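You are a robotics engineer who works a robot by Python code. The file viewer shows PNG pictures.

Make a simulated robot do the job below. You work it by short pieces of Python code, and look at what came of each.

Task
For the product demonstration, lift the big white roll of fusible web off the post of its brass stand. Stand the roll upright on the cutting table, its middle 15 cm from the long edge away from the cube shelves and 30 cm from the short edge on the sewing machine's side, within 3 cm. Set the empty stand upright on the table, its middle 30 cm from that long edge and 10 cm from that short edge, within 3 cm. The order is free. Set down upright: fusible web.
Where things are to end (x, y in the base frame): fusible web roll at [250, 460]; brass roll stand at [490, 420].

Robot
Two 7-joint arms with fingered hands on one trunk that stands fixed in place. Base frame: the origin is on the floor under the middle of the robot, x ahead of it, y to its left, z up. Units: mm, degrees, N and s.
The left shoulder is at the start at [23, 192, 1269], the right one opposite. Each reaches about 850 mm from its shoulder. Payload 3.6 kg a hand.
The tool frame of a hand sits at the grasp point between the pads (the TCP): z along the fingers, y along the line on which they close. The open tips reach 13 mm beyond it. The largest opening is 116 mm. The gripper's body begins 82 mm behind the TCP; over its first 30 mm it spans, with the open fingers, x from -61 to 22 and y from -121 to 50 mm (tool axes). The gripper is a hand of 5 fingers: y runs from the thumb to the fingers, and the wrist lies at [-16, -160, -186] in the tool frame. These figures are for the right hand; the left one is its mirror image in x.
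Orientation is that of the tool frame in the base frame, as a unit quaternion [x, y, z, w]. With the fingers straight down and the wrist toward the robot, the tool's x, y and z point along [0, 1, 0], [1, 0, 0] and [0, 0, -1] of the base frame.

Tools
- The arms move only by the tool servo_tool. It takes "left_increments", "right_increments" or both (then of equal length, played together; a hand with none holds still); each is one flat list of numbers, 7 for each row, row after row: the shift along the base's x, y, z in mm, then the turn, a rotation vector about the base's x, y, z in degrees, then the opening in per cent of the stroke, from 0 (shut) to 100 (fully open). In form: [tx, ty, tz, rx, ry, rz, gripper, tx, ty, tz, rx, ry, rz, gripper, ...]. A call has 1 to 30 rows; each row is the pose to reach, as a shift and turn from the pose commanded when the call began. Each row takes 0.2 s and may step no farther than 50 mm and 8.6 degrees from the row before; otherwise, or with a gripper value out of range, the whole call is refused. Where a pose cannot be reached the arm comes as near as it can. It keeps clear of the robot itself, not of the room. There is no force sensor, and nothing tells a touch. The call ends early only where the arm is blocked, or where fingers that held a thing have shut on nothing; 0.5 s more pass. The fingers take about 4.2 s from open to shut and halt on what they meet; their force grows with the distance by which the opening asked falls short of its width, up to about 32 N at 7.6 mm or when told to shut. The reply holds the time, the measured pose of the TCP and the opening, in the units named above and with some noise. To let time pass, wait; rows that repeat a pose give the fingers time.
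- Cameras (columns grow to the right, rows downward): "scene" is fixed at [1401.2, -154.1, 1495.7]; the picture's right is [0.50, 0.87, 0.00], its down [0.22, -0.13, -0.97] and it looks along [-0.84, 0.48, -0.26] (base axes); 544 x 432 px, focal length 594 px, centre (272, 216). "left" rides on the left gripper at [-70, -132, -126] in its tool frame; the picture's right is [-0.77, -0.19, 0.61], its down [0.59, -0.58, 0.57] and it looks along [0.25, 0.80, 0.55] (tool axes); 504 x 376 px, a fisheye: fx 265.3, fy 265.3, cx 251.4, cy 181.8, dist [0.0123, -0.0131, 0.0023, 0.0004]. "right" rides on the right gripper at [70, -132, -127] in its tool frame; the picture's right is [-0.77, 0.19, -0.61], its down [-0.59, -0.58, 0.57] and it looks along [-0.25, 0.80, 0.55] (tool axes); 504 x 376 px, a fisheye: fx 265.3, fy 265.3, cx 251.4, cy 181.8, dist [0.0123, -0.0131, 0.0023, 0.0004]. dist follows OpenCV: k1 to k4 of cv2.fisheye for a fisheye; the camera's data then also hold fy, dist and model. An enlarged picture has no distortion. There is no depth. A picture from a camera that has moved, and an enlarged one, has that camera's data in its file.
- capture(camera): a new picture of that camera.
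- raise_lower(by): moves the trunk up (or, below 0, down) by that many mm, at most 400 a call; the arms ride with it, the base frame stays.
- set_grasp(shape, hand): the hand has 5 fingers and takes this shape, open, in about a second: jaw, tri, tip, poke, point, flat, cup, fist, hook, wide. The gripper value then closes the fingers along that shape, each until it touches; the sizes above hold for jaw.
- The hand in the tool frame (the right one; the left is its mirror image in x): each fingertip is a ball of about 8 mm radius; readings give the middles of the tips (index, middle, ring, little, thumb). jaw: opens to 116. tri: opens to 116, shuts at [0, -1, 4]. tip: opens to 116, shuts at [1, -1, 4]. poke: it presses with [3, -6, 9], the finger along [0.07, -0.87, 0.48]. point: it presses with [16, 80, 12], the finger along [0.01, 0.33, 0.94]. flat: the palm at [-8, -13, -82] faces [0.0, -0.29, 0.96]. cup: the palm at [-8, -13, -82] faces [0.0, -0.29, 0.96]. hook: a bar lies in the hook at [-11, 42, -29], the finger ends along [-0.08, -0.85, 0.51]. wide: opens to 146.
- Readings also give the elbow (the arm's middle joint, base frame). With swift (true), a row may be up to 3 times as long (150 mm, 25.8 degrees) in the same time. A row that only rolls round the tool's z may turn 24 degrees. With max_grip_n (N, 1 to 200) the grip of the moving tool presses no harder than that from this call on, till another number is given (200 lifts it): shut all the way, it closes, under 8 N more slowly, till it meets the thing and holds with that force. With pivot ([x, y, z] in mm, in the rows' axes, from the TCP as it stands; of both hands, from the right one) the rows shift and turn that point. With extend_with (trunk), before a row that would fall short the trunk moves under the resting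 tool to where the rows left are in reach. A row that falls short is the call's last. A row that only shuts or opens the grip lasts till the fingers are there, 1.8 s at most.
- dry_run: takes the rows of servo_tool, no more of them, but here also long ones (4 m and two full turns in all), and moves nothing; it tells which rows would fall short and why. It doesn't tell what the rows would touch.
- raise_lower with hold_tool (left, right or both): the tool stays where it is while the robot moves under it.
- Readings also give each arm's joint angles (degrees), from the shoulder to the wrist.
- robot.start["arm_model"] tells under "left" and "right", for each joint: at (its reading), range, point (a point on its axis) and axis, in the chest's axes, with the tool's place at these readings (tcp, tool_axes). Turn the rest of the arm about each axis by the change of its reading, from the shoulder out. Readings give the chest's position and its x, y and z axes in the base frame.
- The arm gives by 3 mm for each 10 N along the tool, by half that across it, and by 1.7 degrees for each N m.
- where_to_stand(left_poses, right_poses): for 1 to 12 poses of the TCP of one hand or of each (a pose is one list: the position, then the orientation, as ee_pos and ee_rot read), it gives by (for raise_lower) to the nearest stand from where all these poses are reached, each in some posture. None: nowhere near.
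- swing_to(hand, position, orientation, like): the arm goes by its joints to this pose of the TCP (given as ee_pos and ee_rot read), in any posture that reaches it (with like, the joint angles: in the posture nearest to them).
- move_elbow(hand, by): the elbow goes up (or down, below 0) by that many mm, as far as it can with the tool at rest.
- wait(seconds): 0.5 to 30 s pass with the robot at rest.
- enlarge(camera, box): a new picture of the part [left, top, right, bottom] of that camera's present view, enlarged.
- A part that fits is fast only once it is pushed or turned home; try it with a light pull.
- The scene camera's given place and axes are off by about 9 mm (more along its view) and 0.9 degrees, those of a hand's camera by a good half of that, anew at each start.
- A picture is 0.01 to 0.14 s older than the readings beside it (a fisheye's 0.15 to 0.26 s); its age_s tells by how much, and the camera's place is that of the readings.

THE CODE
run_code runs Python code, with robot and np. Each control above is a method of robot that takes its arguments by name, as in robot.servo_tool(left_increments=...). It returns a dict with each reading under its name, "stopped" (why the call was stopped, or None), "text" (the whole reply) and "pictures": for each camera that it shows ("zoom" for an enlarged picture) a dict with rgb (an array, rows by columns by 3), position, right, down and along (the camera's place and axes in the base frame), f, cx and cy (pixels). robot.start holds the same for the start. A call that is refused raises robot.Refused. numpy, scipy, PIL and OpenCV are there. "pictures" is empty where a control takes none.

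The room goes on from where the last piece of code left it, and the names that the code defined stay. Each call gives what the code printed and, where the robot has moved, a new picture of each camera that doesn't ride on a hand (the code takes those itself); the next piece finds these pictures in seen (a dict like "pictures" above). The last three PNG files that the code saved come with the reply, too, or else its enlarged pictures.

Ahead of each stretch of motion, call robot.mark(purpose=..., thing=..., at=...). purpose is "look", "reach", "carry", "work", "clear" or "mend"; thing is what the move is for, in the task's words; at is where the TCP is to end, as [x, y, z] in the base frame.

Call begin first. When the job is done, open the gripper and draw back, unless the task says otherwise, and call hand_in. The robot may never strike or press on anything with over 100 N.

Request:
begin()

```text
The code runs in /workdir/runs/start0.
t: 0.0
left_ee_pos: [287.2, 420.7, 1261.3]
left_ee_rot: [0.708, 0.707, 0.0, 0.0]
left_opening: 116.1
left_shape: jaw
left_fingertips: [[-9.0, 66.2, 4.7], [10.2, 66.4, 5.2], [27.7, 66.1, 0.1], [43.9, 66.0, -19.7], [0.0, -66.8, 4.2]]
left_joint angles: [-32.8, 73.2, 85.1, 127.2, 98.0, -90.6, 16.9]
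left_elbow: [-57.3, 492.1, 1232.0]
right_ee_pos: [552.7, 96.9, 1214.7]
right_ee_rot: [0.707, 0.708, 0.0, 0.0]
right_opening: 115.9
right_shape: jaw
right_fingertips: [[9.0, 65.7, 5.2], [-10.1, 66.3, 4.3], [-28.1, 65.2, -0.1], [-43.7, 66.3, -19.2], [-0.1, -67.5, 4.3]]
right_joint angles: [119.3, 34.1, -88.6, 96.5, -110.2, 76.6, -87.0]
right_elbow: [325.9, -200.2, 1444.6]
trunk travel left (down, up): [-459.0, 303.0]
chest position: [14.2, 0.1, 1266.9]
chest axes: [[0.9989, 0.0004, -0.0467], [-0.0004, 1.0, -0.0004], [0.0467, 0.0004, 0.9989]]
at 0 s; pictures: scene
```

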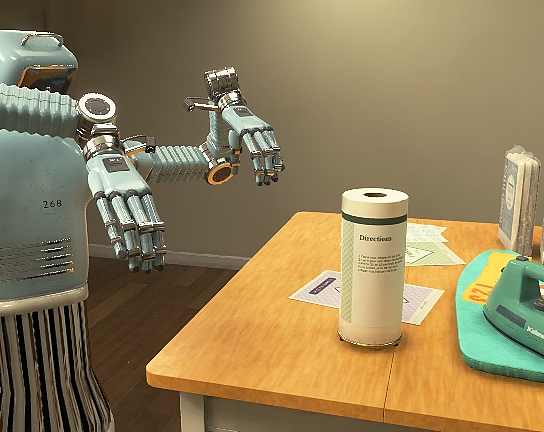

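```python
from PIL import Image
import json
print({k:v for k,v in robot.start.items() if k not in('pictures',)})
p=robot.start['pictures']['scene']
print({k:v for k,v in p.items() if k!='rgb'})
pics={}
for c in ['left','right']:
    r=robot.capture(camera=c)
    q=r['pictures'][c]; pics[c]=q
    print({k:v for k,v in q.items() if k!='rgb'})
    Image.fromarray(q['rgb']).resize((1008,752),Image.LANCZOS).save(c+'.png')
Image.fromarray(p['rgb']).resize((1088,864),Image.LANCZOS).save('scene.png')
```

```text
{'stopped': None, 'text': 't: 0.0\nleft_ee_pos: [287.2, 420.7, 1261.3]\nleft_ee_rot: [0.708, 0.707, 0.0, 0.0]\nleft_opening: 116.1\nleft_shape: jaw\nleft_fingertips: [[-9.0, 66.2, 4.7], [10.2, 66.4, 5.2], [27.7, 66.1, 0.1], [43.9, 66.0, -19.7], [0.0, -66.8, 4.2]]\nleft_joint angles: [-32.8, 73.2, 85.1, 127.2, 98.0, -90.6, 16.9]\nleft_elbow: [-57.3, 492.1, 1232.0]\nright_ee_pos: [552.7, 96.9, 1214.7]\nright_ee_rot: [0.707, 0.708, 0.0, 0.0]\nright_opening: 115.9\nright_shape: jaw\nright_fingertips: [[9.0, 65.7, 5.2], [-10.1, 66.3, 4.3], [-28.1, 65.2, -0.1], [-43.7, 66.3, -19.2], [-0.1, -67.5, 4.3]]\nright_joint angles: [119.3, 34.1, -88.6, 96.5, -110.2, 76.6, -87.0]\nright_elbow: [325.9, -200.2, 1444.6]\ntrunk travel left (down, up): [-459.0, 303.0]\nchest position: [14.2, 0.1, 1266.9]\nchest axes: [[0.9989, 0.0004, -0.0467], [-0.0004, 1.0, -0.0004], [0.0467, 0.0004, 0.9989]]', 't': 0.0, 'left_ee_pos': [287.2, 420.7, 1261.3], 'left_ee_rot': [0.708, 0.707, 0.0, 0.0], 'left_opening': 116.1, 'left_shape': 'jaw', 'left_fingertips': [[-9.0, 66.2, 4.7], [10.2, 66.4, 5.2], [27.7, 66.1, 0.1], [43.9, 66.0, -19.7], [0.0, -66.8, 4.2]], 'left_joint angles': [-32.8, 73.2, 85.1, 127.2, 98.0, -90.6, 16.9], 'left_elbow': [-57.3, 492.1, 1232.0], 'right_ee_pos': [552.7, 96.9, 1214.7], 'right_ee_rot':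 [0.707, 0.708, 0.0, 0.0], 'right_opening': 115.9, 'right_shape': 'jaw', 'right_fingertips': [[9.0, 65.7, 5.2], [-10.1, 66.3, 4.3], [-28.1, 65.2, -0.1], [-43.7, 66.3, -19.2], [-0.1, -67.5, 4.3]], 'right_joint angles': [119.3, 34.1, -88.6, 96.5, -110.2, 76.6, -87.0], 'right_elbow': [325.9, -200.2, 1444.6], 'trunk travel left (down, up)': [-459.0, 303.0], 'chest position': [14.2, 0.1, 1266.9], 'chest axes': [[0.9989, 0.0004, -0.0467], [-0.0004, 1.0, -0.0004], [0.0467, 0.0004, 0.9989]], 'arm_model': {'left': {'at': [-32.81, 73.24, 85.05, 127.18, 98.04, -90.64, 16.95], 'range': [[-66.0, 170.0], [-23.0, 147.0], [-147.0, 147.0], [2.0, 144.0], [-164.0, 164.0], [-115.0, 115.0], [-172.0, 172.0]], 'point': [[19.7, 124.1, 0.2], [8.8, 191.2, 3.2], [-19.5, 278.3, -15.7], [-70.4, 491.6, -37.2], [-13.2, 492.3, 40.7], [103.7, 435.2, 187.0], [146.3, 435.2, 152.2]], 'axis': [[0.0001, -0.9552, -0.2959], [0.8406, 0.1603, -0.5174], [0.3026, -0.9313, 0.2029], [0.7987, 0.1315, -0.5872], [-0.5973, 0.2921, -0.747], [-0.1843, -0.9564, -0.2266], [-0.7739, -0.0009, 0.6333]], 'slides': [False, False, False, False, False, False, False], 'tcp': [272.5, 419.2, 8.4], 'tool_axes': [[-0.0003, 1.0, 0.0011], [0.9989, 0.0003, 0.0472], [0.0472, 0.0011, -0.9989]]}, 'right': {'at': [119.31, 34.1, -88.61, 96.49, -110.16, 76.63, -86.95], 'range': [[-66.0, 170.0], [-23.0, 147.0], [-147.0, 147.0], [2.0, 144.0], [-164.0, 164.0], [-115.0, 115.0], [-172.0, 172.0]], 'point': [[19.7, -125.1, 0.1], [37.3, -184.3, 28.7], [115.3, -197.3, 78.6], [304.6, -199.8, 191.4], [343.0, -111.1, 189.4], [371.5, 79.2, 153.0], [414.1, 79.2, 118.2]], 'axis': [[0.0, -0.9555, 0.2952], [0.4897, -0.2574, -0.8331], [0.8342, -0.1397, 0.5335], [-0.4957, 0.2341, 0.8364], [0.1459, 0.9718, -0.1856], [-0.6328, -0.0525, -0.7725], [0.7735, 0.0009, -0.6338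]], 'slides': [False, False, False, False, False, False, False], 'tcp': [540.2, 95.6, -25.6], 'tool_axes': [[-0.0003, 1.0, 0.0011], [0.9989, 0.0002, 0.0466], [0.0466, 0.0011, -0.9989]]}}}
{'position': array([1401.2, -154.1, 1495.7]), 'right': array([0.4979, 0.8672, 0.    ]), 'down': array([ 0.224 , -0.1286, -0.9661]), 'along': array([-0.8378,  0.481 , -0.2583]), 'f': 593.5, 'cx': 272.0, 'cy': 216.0, 'age_s': 0.123}
{'position': array([ 154.8,  349.2, 1387.5]), 'right': array([-0.187 , -0.7683, -0.6121]), 'down': array([-0.5776,  0.5901, -0.5641]), 'along': array([ 0.7946,  0.248 , -0.5541]), 'f': 265.3, 'cx': 251.4, 'cy': 181.8, 'fy': 265.3, 'dist': array([ 0.0123, -0.0131,  0.0023,  0.0004]), 'model': 'fisheye', 'age_s': 0.186}
{'position': array([ 419.6,  166.7, 1342.2]), 'right': array([ 0.1886, -0.769 ,  0.6109]), 'down': array([-0.5762, -0.5904, -0.5652]), 'along': array([ 0.7952, -0.2454, -0.5545]), 'f': 265.3, 'cx': 251.4, 'cy': 181.8, 'fy': 265.3, 'dist': array([ 0.0123, -0.0131,  0.0023,  0.0004]), 'model': 'fisheye', 'age_s': 0.179}
at 0 s; pictures: left.png, right.png, scene.png
```

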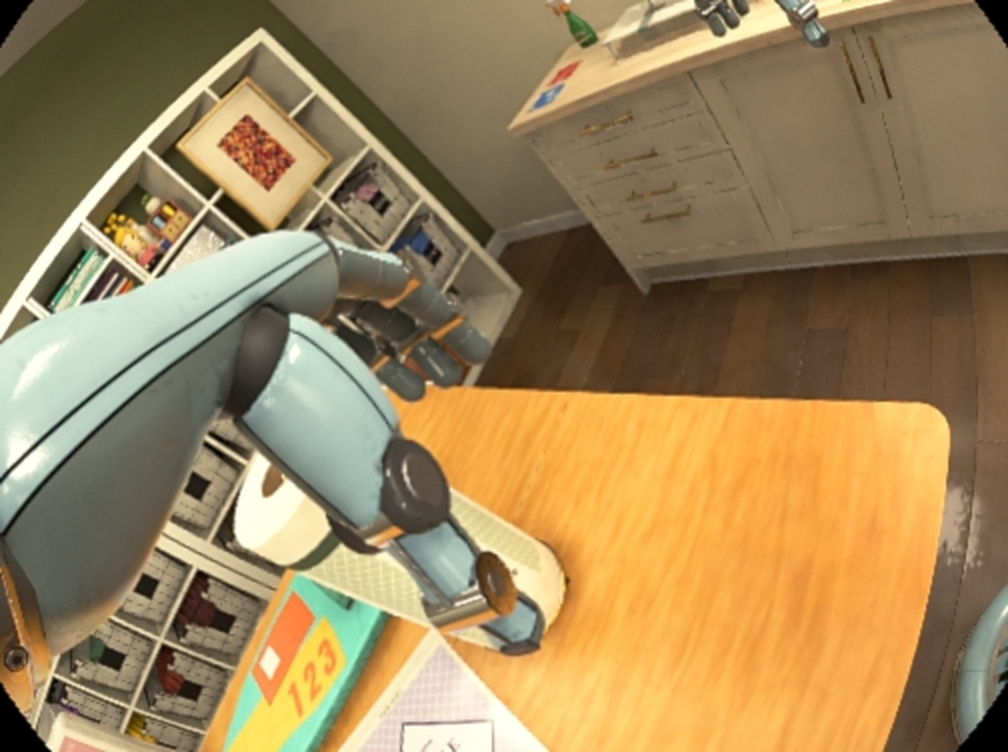

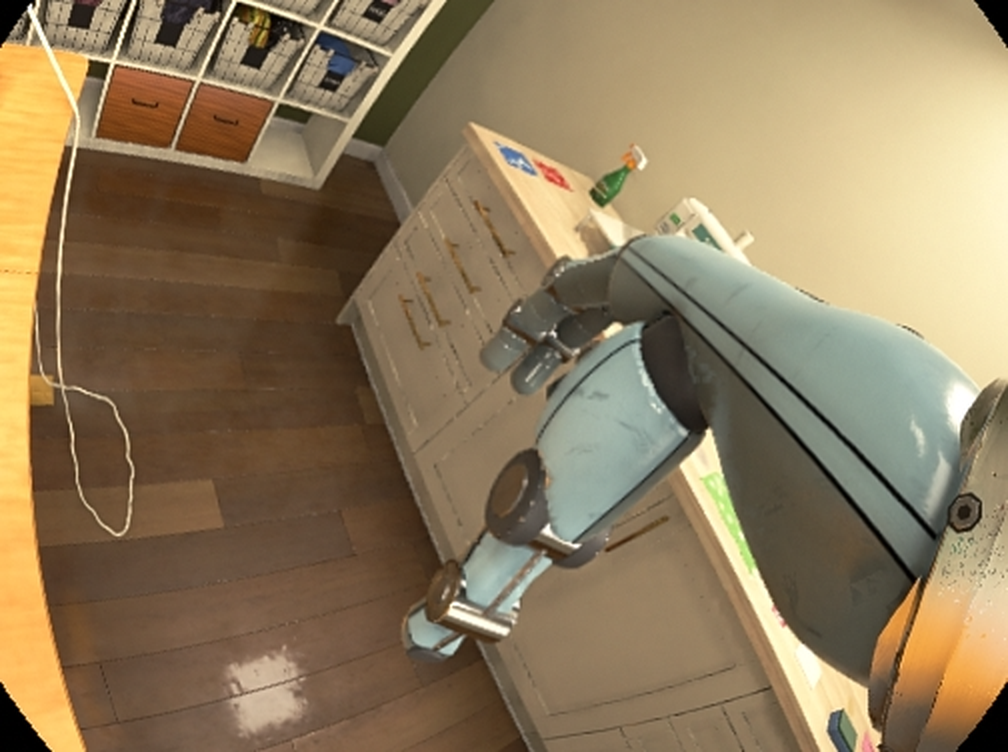

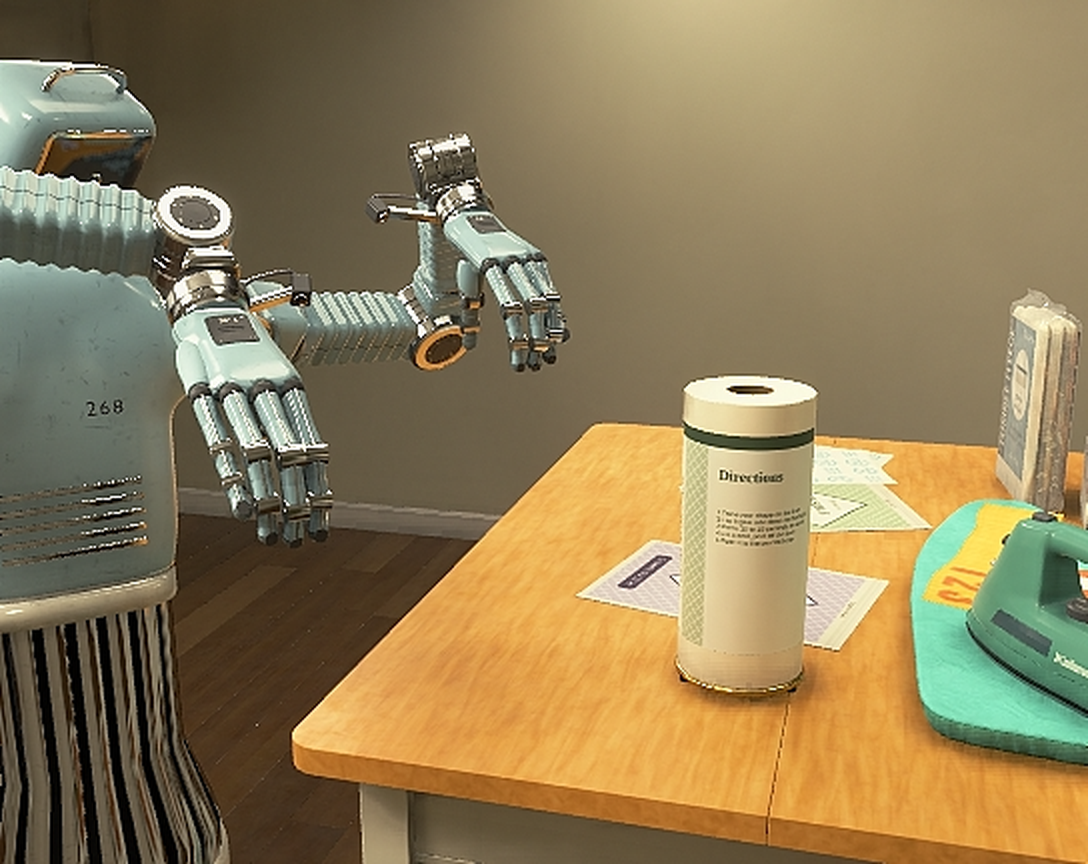

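```python
import cv2
from scipy.spatial.transform import Rotation as R
def ray(p,u,v):
    if p.get('model')=='fisheye':
        K=np.array([[p['f'],0,p['cx']],[0,p['fy'],p['cy']],[0,0,1.]])
        xy=cv2.fisheye.undistortPoints(np.array([[[u,v]]],float),K,np.array(p['dist'],float))[0,0]
    else:
        xy=[(u-p['cx'])/p['f'],(v-p['cy'])/p['f']]
    d=xy[0]*np.array(p['right'])+xy[1]*np.array(p['down'])+np.array(p['along'])
    return np.array(p['position'],float),d/np.linalg.norm(d)
def proj(p,X):
    X=np.atleast_2d(np.array(X,float))-p['position']
    c=np.stack([X@p['right'],X@p['down'],X@p['along']],1)
    if p.get('model')=='fisheye':
        r=np.hypot(c[:,0],c[:,1]); th=np.arctan2(r,c[:,2]); k=p['dist']
        td=th*(1+k[0]*th**2+k[1]*th**4+k[2]*th**6+k[3]*th**8)
        return np.stack([p['cx']+p['f']*td*c[:,0]/r,p['cy']+p['fy']*td*c[:,1]/r],1)
    return np.stack([p['cx']+p['f']*c[:,0]/c[:,2],p['cy']+p['f']*c[:,1]/c[:,2]],1)
def onz(p,u,v,z):
    o,d=ray(p,u,v); return o+d*(z-o[2])/d[2]
def tri(*rs):
    A=np.zeros((3,3));b=np.zeros(3)
    for o,d in rs:
        M=np.eye(3)-np.outer(d,d);A+=M;b+=M@o
    X=np.linalg.solve(A,b)
    return X,[np.linalg.norm(np.cross(X-o,d)) for o,d in rs]
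S0=robot.start['pictures']['scene']
Z={}
for n,c,b in [('top','scene',[325,170,425,250]),('bot','scene',[320,290,420,370]),('l','left',[100,200,310,360])]:
    r=robot.enlarge(camera=c,box=b); Z[n]=r['pictures']['zoom']
    print(n,{k:v for k,v in Z[n].items() if k!='rgb'},Z[n]['rgb'].shape)
```

```text
top {'position': array([1401.2, -154.1, 1495.7]), 'right': array([0.4979, 0.8672, 0.    ]), 'down': array([ 0.224 , -0.1286, -0.9661]), 'along': array([-0.8378,  0.481 , -0.2583]), 'f': 3204.7, 'cx': -284.2, 'cy': 248.4, 'age_s': 0.123} (432, 544, 3)
bot {'position': array([1401.2, -154.1, 1495.7]), 'right': array([0.4979, 0.8672, 0.    ]), 'down': array([ 0.224 , -0.1286, -0.9661]), 'along': array([-0.8378,  0.481 , -0.2583]), 'f': 3204.7, 'cx': -257.2, 'cy': -399.6, 'age_s': 0.123} (432, 544, 3)
l {'position': array([ 154.8,  349.2, 1387.5]), 'right': array([-0.187 , -0.7683, -0.6121]), 'down': array([-0.5776,  0.5901, -0.5641]), 'along': array([ 0.7946,  0.248 , -0.5541]), 'f': 481.4, 'cx': 375.9, 'cy': 13.8, 'age_s': 0.186} (504, 504, 3)
at 0 s; pictures: 004_zoom.png, 005_zoom.png, 006_zoom.png
```

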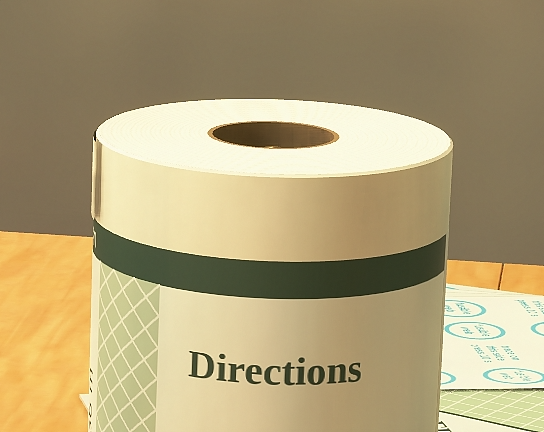

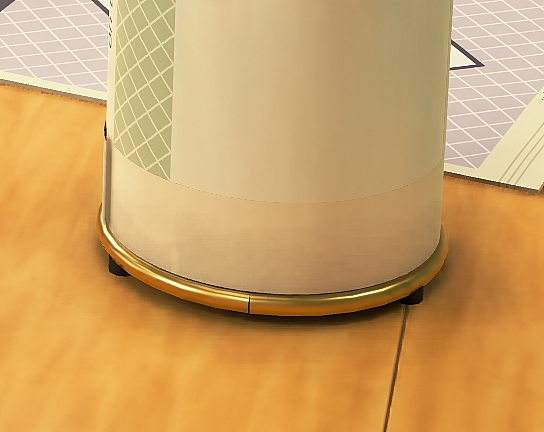

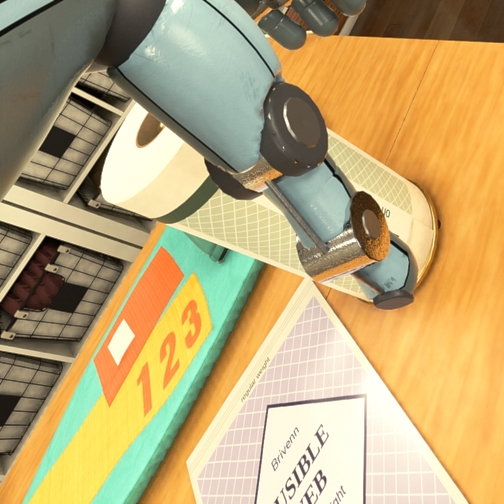

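```python
L0=pics['left']
print('hole',tri(ray(Z['top'],273,134),ray(Z['l'],152,126)))
print('paper corner',tri(ray(S0,419,325),ray(Z['l'],310,277)))
print('table corner',tri(ray(S0,147,370),ray(L0,470,205)))
for z in (860,880,900,920):
    print(z)
    for n,uv in dict(corner=(146,370),far=(297,212),near=(544,429),seam=(384.5,409),ring=(370,344),p1=(288.5,298),p2=(419,325),p3=(444,291),p4=(326,270)).items():
        print('  S',n,onz(S0,*uv,z).round())
    for n,uv in dict(corner=(470,205),e1=(235,194),e2=(443,374),pc=(216,314)).items():
        print('  L',n,onz(L0,*uv,z).round())
```

```text
hole (array([ 452.94689574,  643.65262716, 1221.62595684]), [np.float64(6.171191915365056), np.float64(6.171191915364746)])
paper corner (array([472.48471426, 774.26971719, 895.55053938]), [np.float64(1.4448666932157512), np.float64(1.444866693215842)])
table corner (array([357.89304429, 155.29401418, 896.67994761]), [np.float64(3.10486488328883), np.float64(3.1048648832887595)])
860
  S corner [295. 175. 860.]
  S far [-665. 1155.  860.]
  S near [845. 720. 860.]
  S seam [657. 516. 860.]
  S ring [438. 658. 860.]
  S p1 [114. 637. 860.]
  S p2 [419. 827. 860.]
  S p3 [ 290. 1043.  860.]
  S p4 [-17. 853. 860.]
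  L corner [372. 138. 860.]
  L e1 [913. 663. 860.]
  L e2 [130. 362. 860.]
  L pc [501. 815. 860.]
880
  S corner [330. 165. 880.]
  S far [-600. 1114.  880.]
  S near [863. 693. 880.]
  S seam [680. 495. 880.]
  S ring [468. 633. 880.]
  S p1 [155. 612. 880.]
  S p2 [450. 796. 880.]
  S p3 [ 324. 1005.  880.]
  S p4 [ 28. 821. 880.]
  L corner [364. 146. 880.]
  L e1 [885. 651. 880.]
  L e2 [131. 361. 880.]
  L pc [487. 798. 880.]
900
  S corner [365. 154. 900.]
  S far [-535. 1072.  900.]
  S near [880. 665. 900.]
  S seam [703. 474. 900.]
  S ring [498. 607. 900.]
  S p1 [195. 587. 900.]
  S p2 [481. 765. 900.]
  S p3 [359. 967. 900.]
  S p4 [ 73. 789. 900.]
  L corner [356. 154. 900.]
  L e1 [856. 639. 900.]
  L e2 [132. 361. 900.]
  L pc [474. 780. 900.]
920
  S corner [400. 144. 920.]
  S far [-470. 1031.  920.]
  S near [898. 638. 920.]
  S seam [727. 453. 920.]
  S ring [529. 582. 920.]
  S p1 [236. 562. 920.]
  S p2 [512. 734. 920.]
  S p3 [394. 930. 920.]
  S p4 [117. 758. 920.]
  L corner [347. 162. 920.]
  L e1 [827. 628. 920.]
  L e2 [133. 360. 920.]
  L pc [461. 762. 920.]
at 0 s; pictures: none, as the robot has not moved
```

```python
def tips(r,h):
    Rm=R.from_quat(r[h+'_ee_rot']).as_matrix()
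    return np.array(r[h+'_fingertips'])@Rm.T+np.array(r[h+'_ee_pos'])
def save(p,name,pts=None,s=2,rad=None):
    im=np.ascontiguousarray(np.array(Image.fromarray(p['rgb']).resize((p['rgb'].shape[1]*s,p['rgb'].shape[0]*s),Image.LANCZOS)))
    if pts is not None:
        pts=np.atleast_2d(pts)
        for X,(u,v) in zip(pts,proj(p,pts)):
            if not np.isfinite(u) or abs(u)>5000 or abs(v)>5000: continue
            cv2.circle(im,(int(round(u*s)),int(round(v*s))),1,(255,0,0),-1)
            if rad:
                cv2.circle(im,(int(round(u*s)),int(round(v*s))),int(s*rad*p['f']/((X-p['position'])@p['along'])),(255,0,0),1)
    Image.fromarray(im).save(name)
for n,c,b in [('lh','scene',[215,125,305,197]),('rh','scene',[85,205,175,277]),('hole','scene',[350,178,400,218])]:
    r=robot.enlarge(camera=c,box=b); Z[n]=r['pictures']['zoom']
save(Z['lh'],'a.png',tips(robot.start,'left'),rad=8)
save(Z['rh'],'b.png',tips(robot.start,'right'),rad=8)
save(Z['hole'],'c.png')
print(r.keys())
```

```text
dict_keys(['stopped', 'text', '10.80 times; it has an f, cx and cy of its own', 'pictures'])
at 0 s; pictures: a.png, b.png, c.png
```

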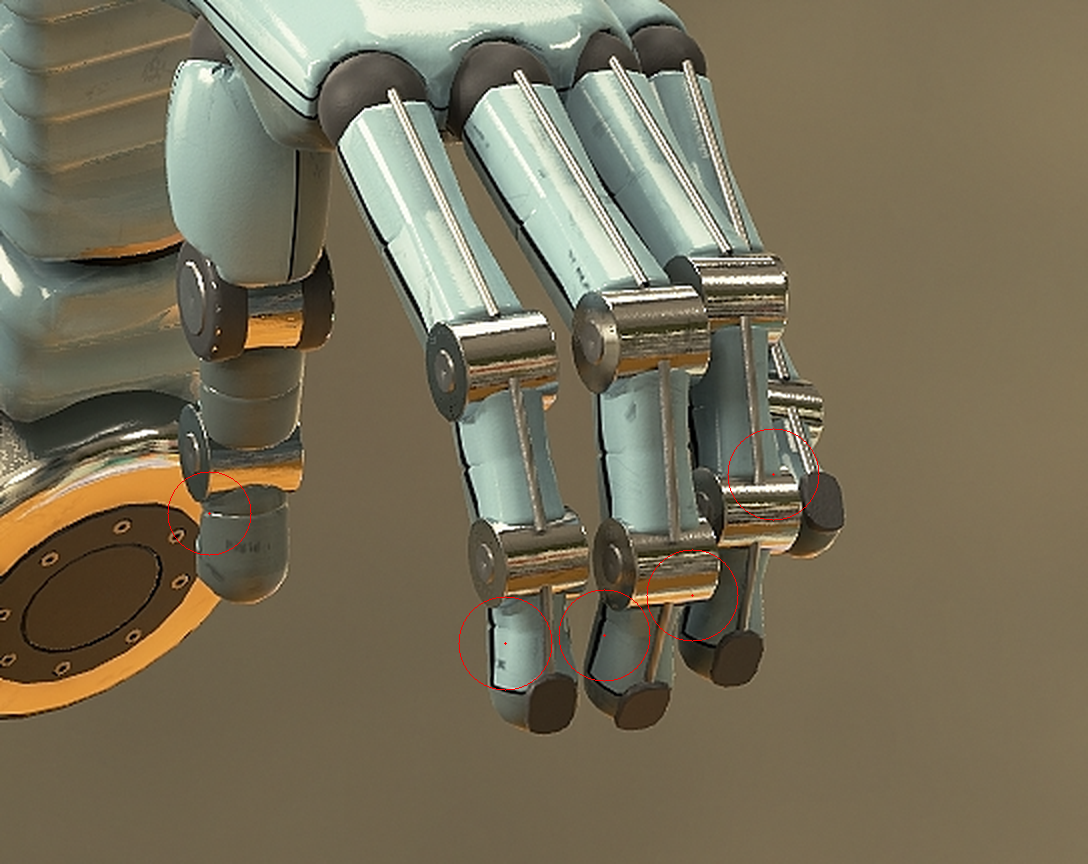

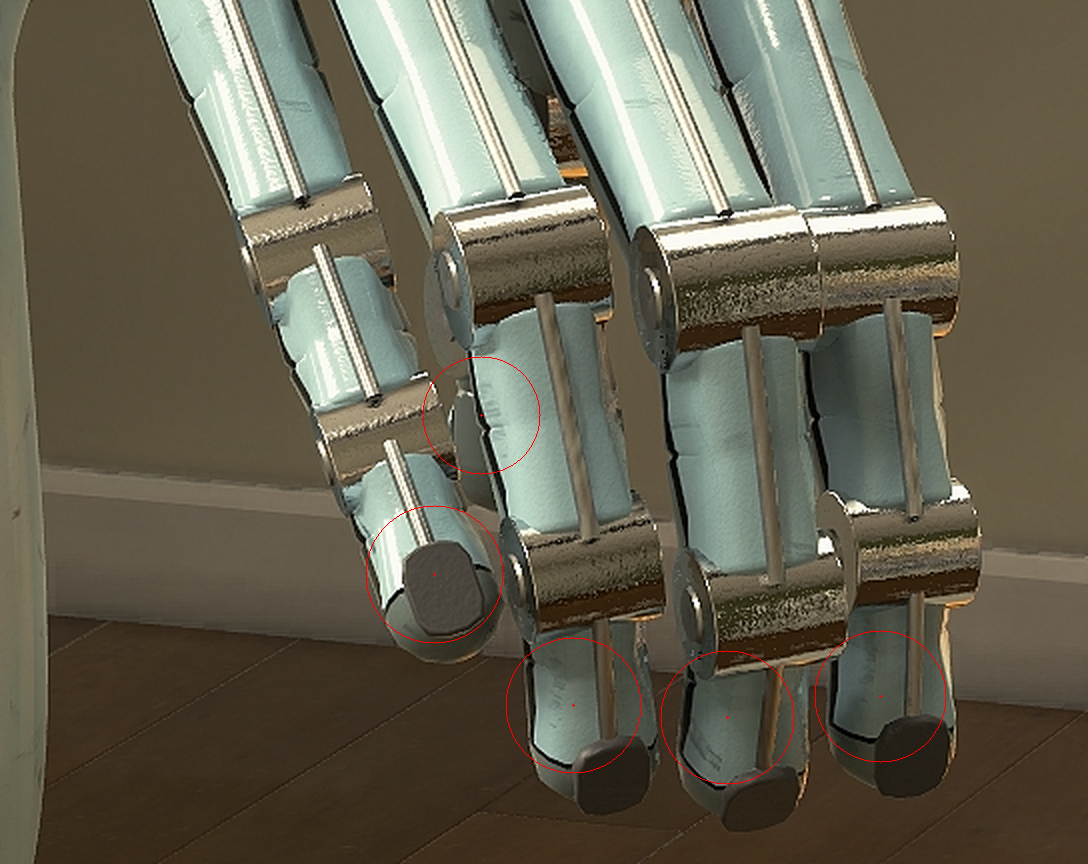

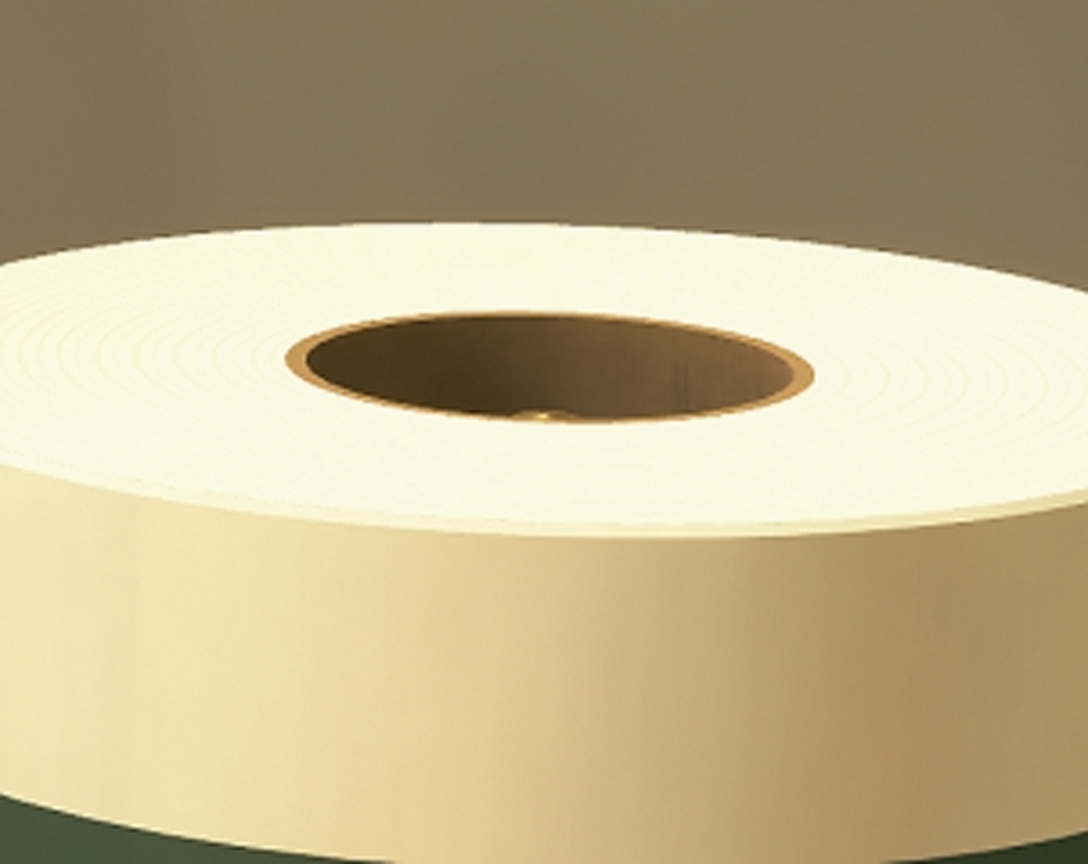

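```python
for n,c,b in [('lf','left',[175,135,265,225]),('lt','left',[215,255,305,345]),('ltop','left',[105,210,195,300])]:
    r=robot.enlarge(camera=c,box=b); Z[n]=r['pictures']['zoom']
save(Z['lf'],'a.png',tips(robot.start,'left'),rad=8)
save(Z['lt'],'b.png',tips(robot.start,'left'),rad=8)
save(Z['ltop'],'c.png')
```

```text
at 0 s; pictures: a.png, b.png, c.png
```

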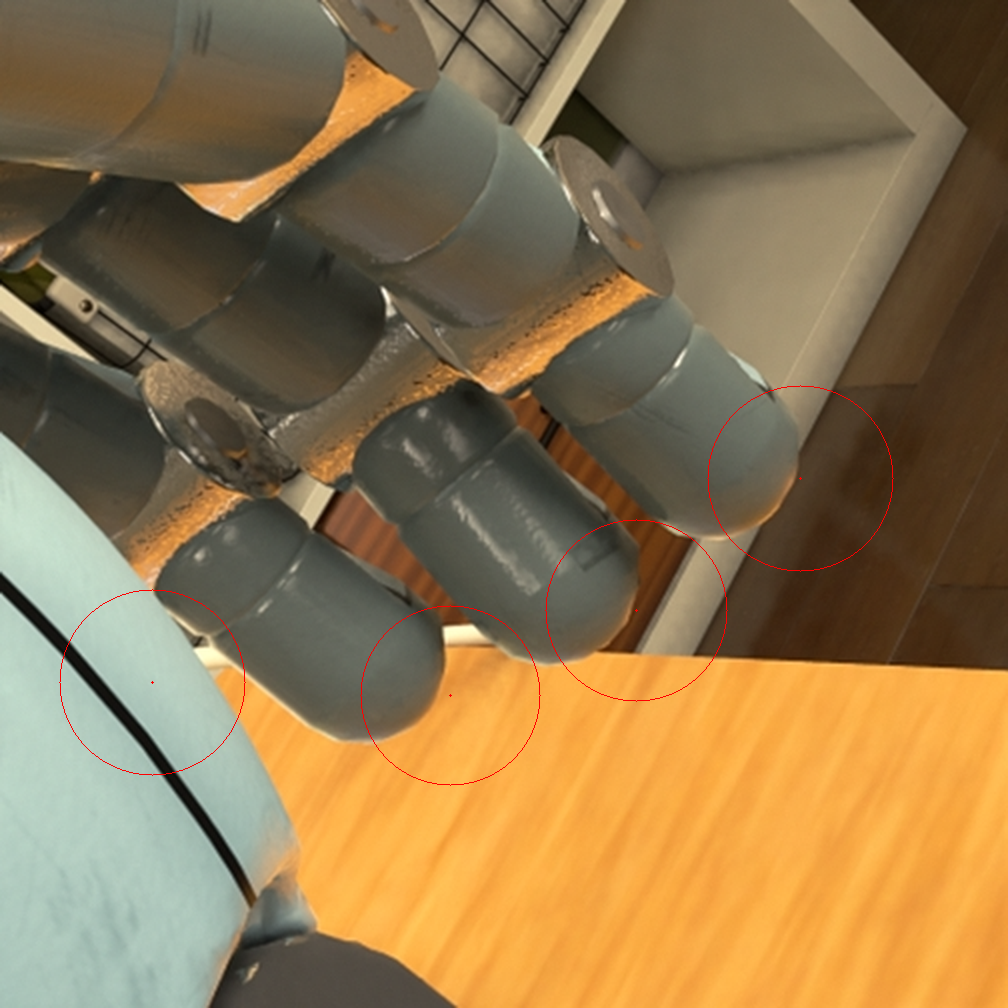

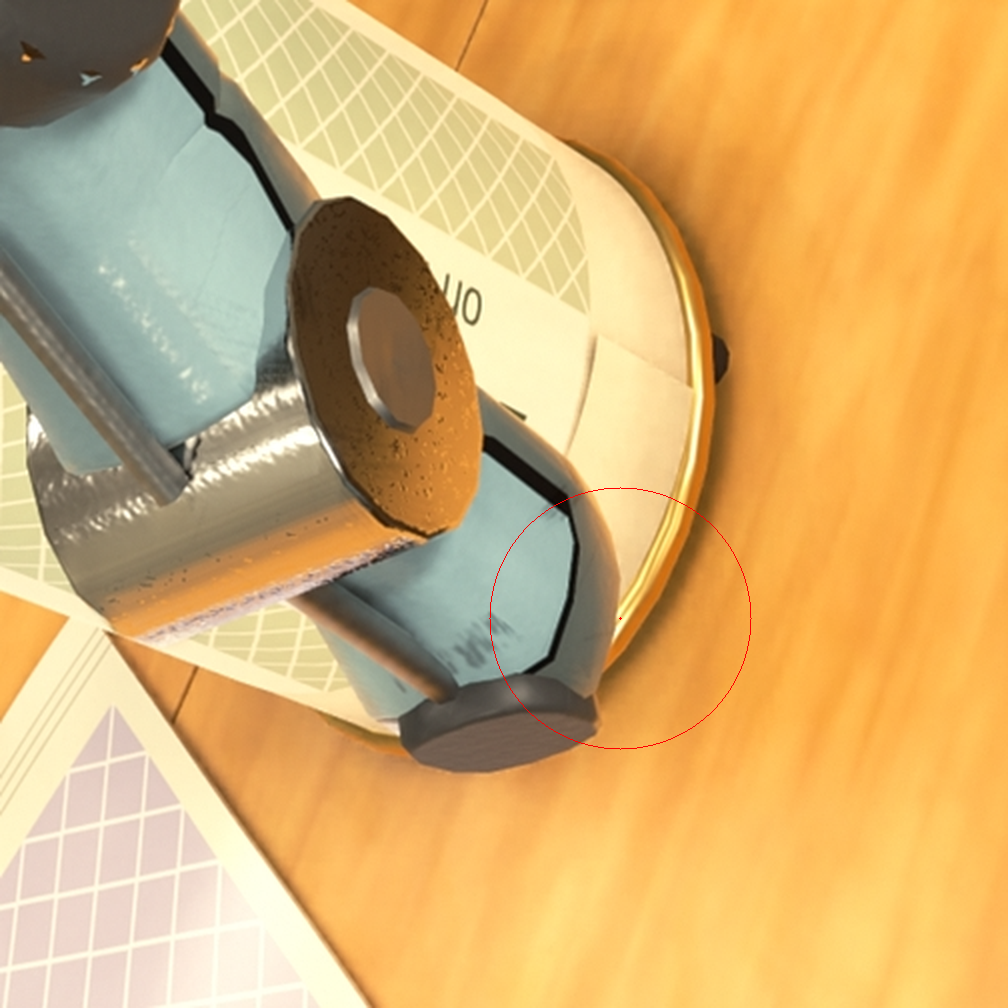

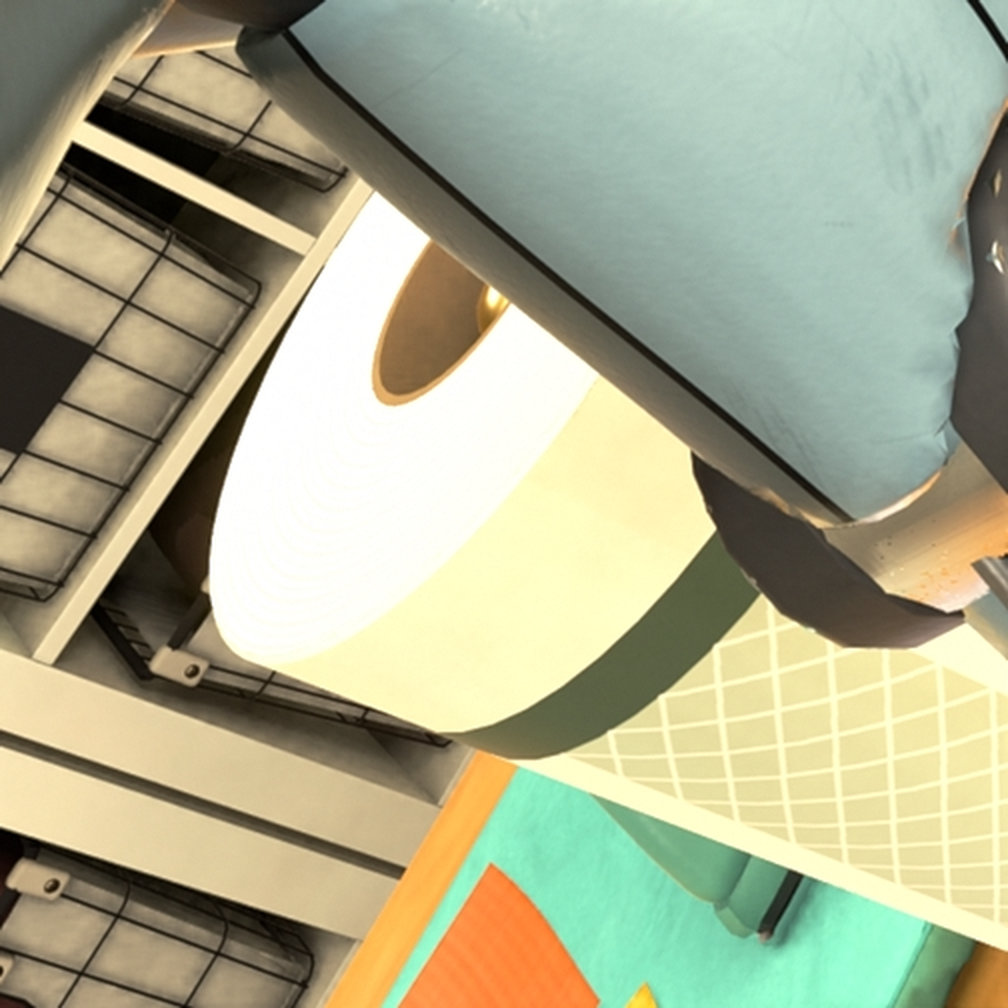

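```python
for n,c,b in [('se','scene',[135,195,430,430]),('le','left',[290,170,500,376]),('lr','left',[335,0,425,60])]:
    r=robot.enlarge(camera=c,box=b); Z[n]=r['pictures']['zoom']
save(Z['se'],'a.png')
save(Z['le'],'b.png')
save(Z['lr'],'c.png',tips(robot.start,'right'),rad=8)
```

```text
at 0 s; pictures: a.png, b.png, c.png
```

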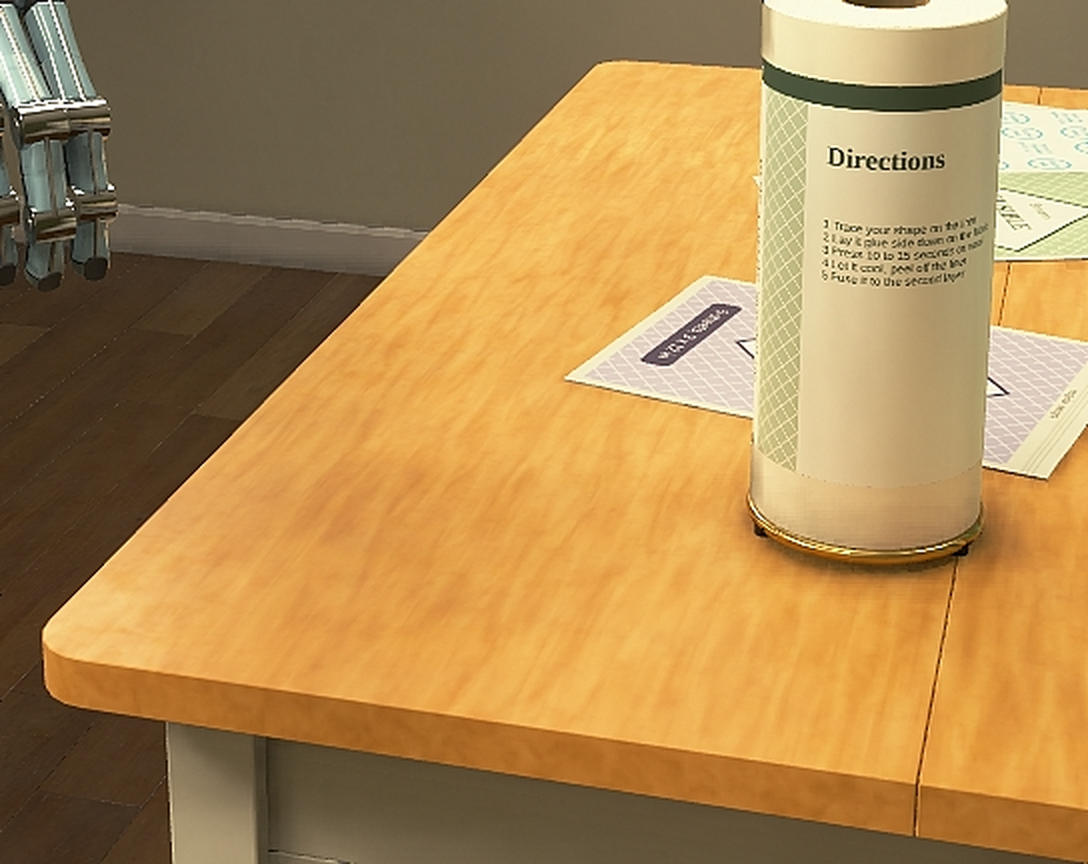

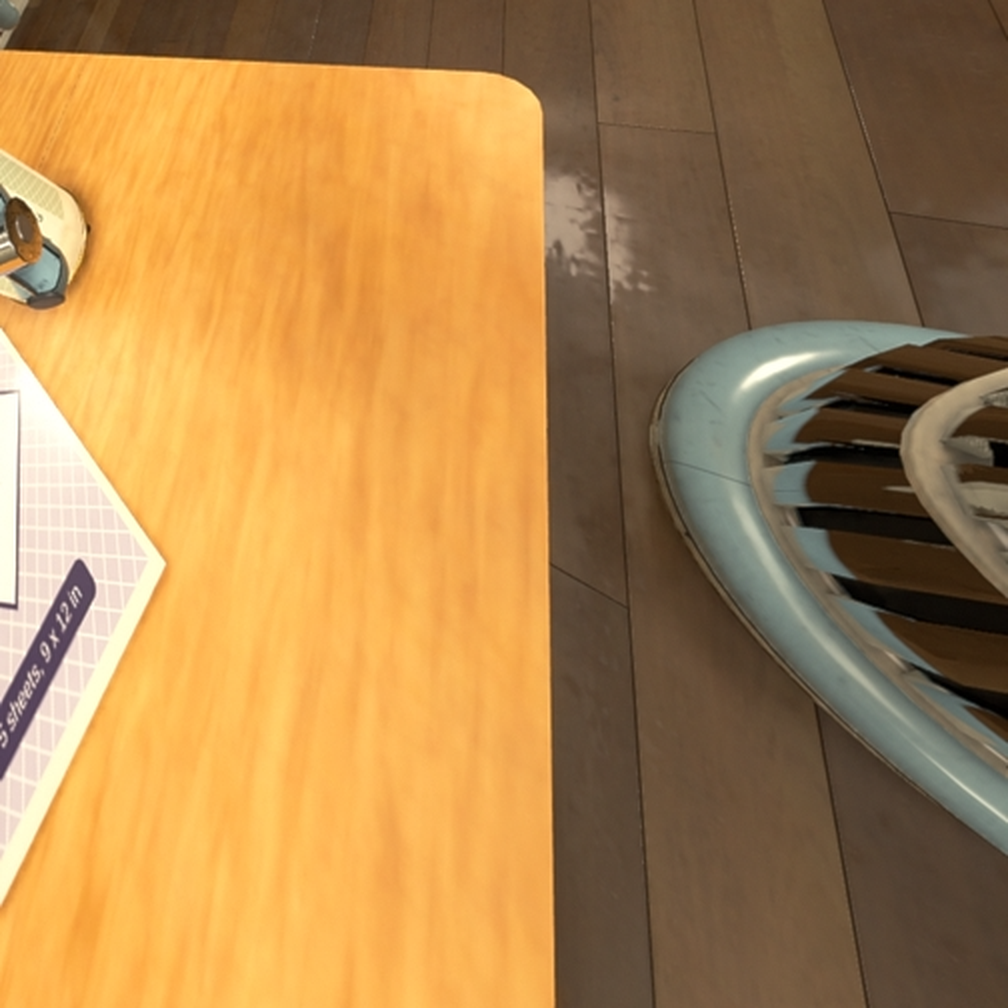

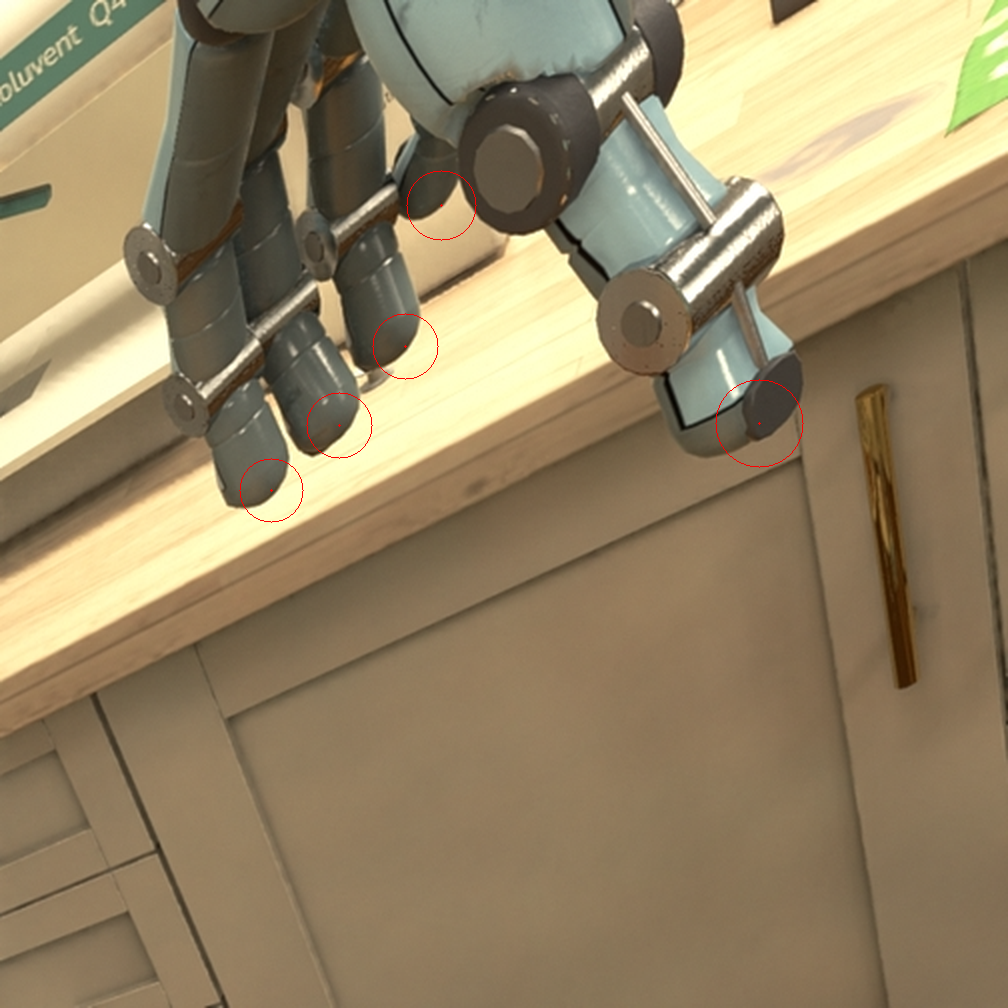

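```python
from scipy.optimize import least_squares
TL=tips(robot.start,'left');TR=tips(robot.start,'right')
def cor(p,d):
    q=dict(p);Rm=R.from_rotvec(np.radians(d[3:6])).as_matrix()
    q['position']=p['position']+d[:3]
    for k in('right','down','along'): q[k]=Rm@p[k]
    return q
SC={'top','bot','lh','rh','hole','se'}
def res(x,show=False):
    dS,dL=x[:6],x[6:12]; zt,cx,cy,yaw,seam,rx,ry,rr,ztop,zb,rh=x[12:23]; p1=np.r_[x[23:25],zt+2];p2=np.r_[x[25:27],zt+2]
    C={n:cor(Z[n],dS if n in SC else dL) for n in Z}
    def rr_(n,u,v,s=2): return ray(C[n],u/s,v/s)
    out={}
    def pt(n,u,v,X,sg):
        o,d=rr_(n,u,v); e=np.cross(X-o,d); out.setdefault('pt'+n,[]).extend(e/sg)
    for X,uv in zip(TL,[(533,690),(627,686),(720,644),(803,515),(243,560)]): pt('lh',*uv,X,1.2)
    for X,uv in zip(TR,[(892,735),(742,767),(594,752),(440,605)]): pt('rh',*uv,X,1.2)
    for X,uv in zip(TL,[(712,452),(549,576),(359,656)]): pt('lf',*uv,X,.8)
    pt('lt',487,592,TL[4],1.2)
    for X,uv in zip(TR[[0,1,2,4]],[(252,474),(323,420),(385,336),(722,405)]): pt('lr',*uv,X,1.5)
    pt('se',565,378,p1,1);pt('le',166,564,p1,1);pt('se',1046,478,p2,1);pt('lt',84,600,p2,2)
    a=np.array([np.cos(np.radians(yaw)),np.sin(np.radians(yaw)),0]);b=np.array([-a[1],a[0],0]);c=np.array([cx,cy,zt])
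    def ln(n,u,v,P,D,sg,off=0,s=2,key='ln'):
        o,d=rr_(n,u,v,s);m=np.cross(d,D);m/=np.linalg.norm(m);e=(P-o)@m
        out.setdefault(key+n,[]).append(((abs(e)-off) if off else e)/sg)
    for uv in [(60,610),(388,276),(590,70)]: ln('se',*uv,c,b,1.5)
    for uv in [(100,665),(500,723),(918,783)]: ln('se',*uv,c,a,1.5)
    for uv in [(543,130),(550,565),(555,1000)]: ln('le',*uv,c,b,1)
    for uv in [(10,51),(470,71)]: ln('le',*uv,c,a,1)
    for uv in [(640,654),(1000,671)]: ln('lf',*uv,c,a,1)
    for uv in [(918,783),(956,565),(1009,265),(1040,90)]: ln('se',*uv,c+a*seam,b,1)
    for uv in [(487,2),(458,68),(196,668),(173,722)]: ln('lt',*uv,c+a*seam,b,1)
    ax=np.array([rx,ry,ztop]);up=np.array([0,0,1.])
    for uv in [(452,160),(447,270),(439,425),(91,260),(92,330)]: ln('top',*uv,ax,up,.7,rr,1,'sil')
    for uv in [(452,10),(442,200),(110,20)]: ln('bot',*uv,ax,up,.7,rr,1,'sil')
    for uv in [(352,2),(560,139),(10,594),(310,712)]: ln('lt',*uv,ax,up,.7,rr,2,'sil')
    for uv in [(290,676),(420,727),(900,919)]: ln('ltop',*uv,ax,up,.7,rr,2,'sil')
    t=np.linspace(0,2*np.pi,1441)
    def circ(n,u,v,r_,z,sg,s=2):
        o,d=rr_(n,u,v,s);P=np.stack([rx+r_*np.cos(t),ry+r_*np.sin(t),z+0*t],1)
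        i=np.argmin(np.linalg.norm(np.cross(P-o,d),axis=1));D=np.array([-np.sin(t[i]),np.cos(t[i]),0])
        m=np.cross(d,D);m/=np.linalg.norm(m);out.setdefault('circ'+n,[]).append((P[i]-o)@m/sg)
    for uv in [(372,193),(290,323),(228,470),(211,590),(590,388),(480,540)]: circ('ltop',*uv,rr-1,ztop,1)
    for uv in [(450,222),(700,524),(20,260),(1070,286)]: circ('hole',*uv,rr-1,ztop,.7)
    for uv in [(285,358),(815,376),(530,311),(570,423)]: circ('hole',*uv,rh,ztop,.5)
    for uv in [(430,240),(373,365),(395,405),(450,373),(510,305)]: circ('ltop',*uv,rh,ztop,.5)
    for uv in [(300,294),(200,284)]: circ('bot',*uv,rr,zb,1,1)
    out['prior']=list(dS/np.array([6,6,5,.55,.55,.55]))+list(dL/np.array([3.5,3.5,3.5,.35,.35,.35]))
    if show:
        for k,v in out.items(): print(k,np.round(v,1))
    return np.concatenate([np.array(v) for v in out.values()])
x0=np.r_[np.zeros(12),898,350,140,45,450,460,640,68,1220,915,25,195,587,475,770]
sol=least_squares(res,x0,loss='soft_l1',diff_step=None,x_scale=1)
res(sol.x,True);X0=sol.x
sd=np.sqrt(np.diag(np.linalg.inv(sol.jac.T@sol.jac)))
np.set_printoptions(suppress=True,linewidth=150)
print(X0[:12].round(2))
for n,v,s in zip('zt,cx,cy,yaw,seam,rx,ry,rr,ztop,zb,rh,p1x,p1y,p2x,p2y'.split(','),X0[12:],sd[12:]):print(n,round(v,1),round(s,1))
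yaw=np.radians(X0[15]);a=np.array([np.cos(yaw),np.sin(yaw)]);b=np.array([-a[1],a[0]]);c=X0[13:15]
print(c+150*a+300*b,c+300*a+100*b)
```

```text
ptlh [-0.2 -0.3  0.1 -0.6 -0.8  0.9 -0.4 -0.6  0.1  0.2  0.3 -0.2  0.  -0.1
 -0.4]
ptrh [ 0.1  0.8  0.5 -0.2 -0.3  0.2  0.1 -0.1 -0.3  0.2  1.7  0.8]
ptlf [ 0.3  0.3  0.6  0.1 -0.4 -0.1  0.3 -1.  -0.4]
ptlt [ 0.2  0.1  0.2 -0.  -0.4 -0.4]
ptlr [-0.3 -0.4 -0.2  0.6  1.1 -0.1  0.3  0.3  0.2  0.1 -0.5  0.9]
ptse [ 0.4  0.4 -0.3  0.4  0.4  0.1]
ptle [-0.4  0.  -0. ]
lnse [-0.  -0.1 -0.  -0.6 -0.3  0.1 -0.3 -0.   0.1  0.1]
lnle [ 0.4  0.2 -0.5  1.2  0.2]
lnlf [-0.5 -0.2]
lnlt [ 0.2  0.1 -0.1 -0. ]
siltop [-0.4  0.   0.1  0.5 -1.1]
silbot [-0.7 -0.7 -0.6]
sillt [ 0.7  0.5 -0.2  0.5]
silltop [-0.3 -0.   1.8]
circltop [-0.2 -0.3  0.   0.3 -1.  -2.5  0.1 -0.1 -0.1  0.6  0.3]
circhole [-0.   0.1  0.1 -0.1  0.2 -0.6  0.1  0.1]
circbot [ 0.5 -0.5]
prior [ 0.5  0.9 -0.2 -0.2  0.9  0.9 -0.6 -1.2 -2.3  0.1 -1.   0.4]
[ 2.91  5.65 -1.05 -0.1   0.52  0.47 -2.19 -4.1  -8.11  0.02 -0.34  0.14]
zt 901.3 1.5
cx 350.8 1.4
cy 140.3 1.2
yaw 44.8 0.1
seam 477.8 1.7
rx 451.8 0.9
ry 634.0 1.0
rr 68.5 0.3
ztop 1223.4 0.6
zb 914.7 1.6
rh 25.2 0.3
p1x 175.7 1.8
p1y 587.1 1.3
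p2x 468.3 1.9
p2y 764.6 2.2
[245.77797235 458.83074673] [493.14911637 422.67114072]
at 0 s; pictures: none, as the robot has not moved
```

```python
robot.mark(purpose='reach',thing='fusible web roll',at=[455,631,1207])
r=robot.set_grasp(shape='wide',hand='left');last=r
print(r['text'])
dS=X0[:6].copy()
R0=R.from_quat(robot.start['left_ee_rot']).as_matrix()
dLt=np.r_[R0.T@X0[6:9],R0.T@X0[9:12]]
def zoom(c,b):
    p=robot.enlarge(camera=c,box=[int(v) for v in b])['pictures']['zoom']
    return fix(c,p)
def fix(c,p):
    if c=='scene': return cor(p,dS)
    Rm=R.from_quat(last['left_ee_rot']).as_matrix()
    return cor(p,np.r_[Rm@dLt[:3],Rm@dLt[3:]])
def cap(c): return fix(c,robot.capture(camera=c)['pictures'][c])
A=zoom('scene',[215,120,305,192]);save(A,'a.png',tips(last,'left'),rad=8)
B=zoom('left',[130,120,340,370]);save(B,'b.png',tips(last,'left'),rad=8)
```

```text
t: 0.9
left_ee_pos: [287.3, 420.5, 1261.7]
left_ee_rot: [0.708, 0.707, 0.0, 0.0]
left_opening: 140.2
left_shape: wide
left_fingertips: [[-8.3, 81.6, -4.4], [10.3, 81.1, -3.3], [28.1, 81.2, -10.0], [43.8, 74.9, -27.8], [0.2, -78.7, -2.5]]
left_joint angles: [-32.8, 73.3, 85.1, 127.1, 98.1, -90.7, 17.0]
left_elbow: [-57.3, 492.1, 1232.0]
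right_ee_pos: [551.8, 96.2, 1214.6]
right_ee_rot: [0.707, 0.708, 0.0, 0.0]
right_opening: 115.9
right_shape: jaw
right_fingertips: [[9.0, 65.7, 5.2], [-10.1, 66.3, 4.3], [-28.1, 65.2, -0.1], [-43.7, 66.3, -19.2], [-0.1, -67.5, 4.3]]
right_joint angles: [119.3, 34.2, -88.6, 96.6, -110.2, 76.6, -86.9]
right_elbow: [327.0, -199.2, 1445.2]
trunk travel left (down, up): [-459.0, 303.0]
chest position: [14.2, 0.1, 1266.9]
chest axes: [[0.9989, -0.0001, -0.0467], [0.0001, 1.0, -0.0004], [0.0467, 0.0004, 0.9989]]
at 1 s; pictures: scene, a.png, b.png
```

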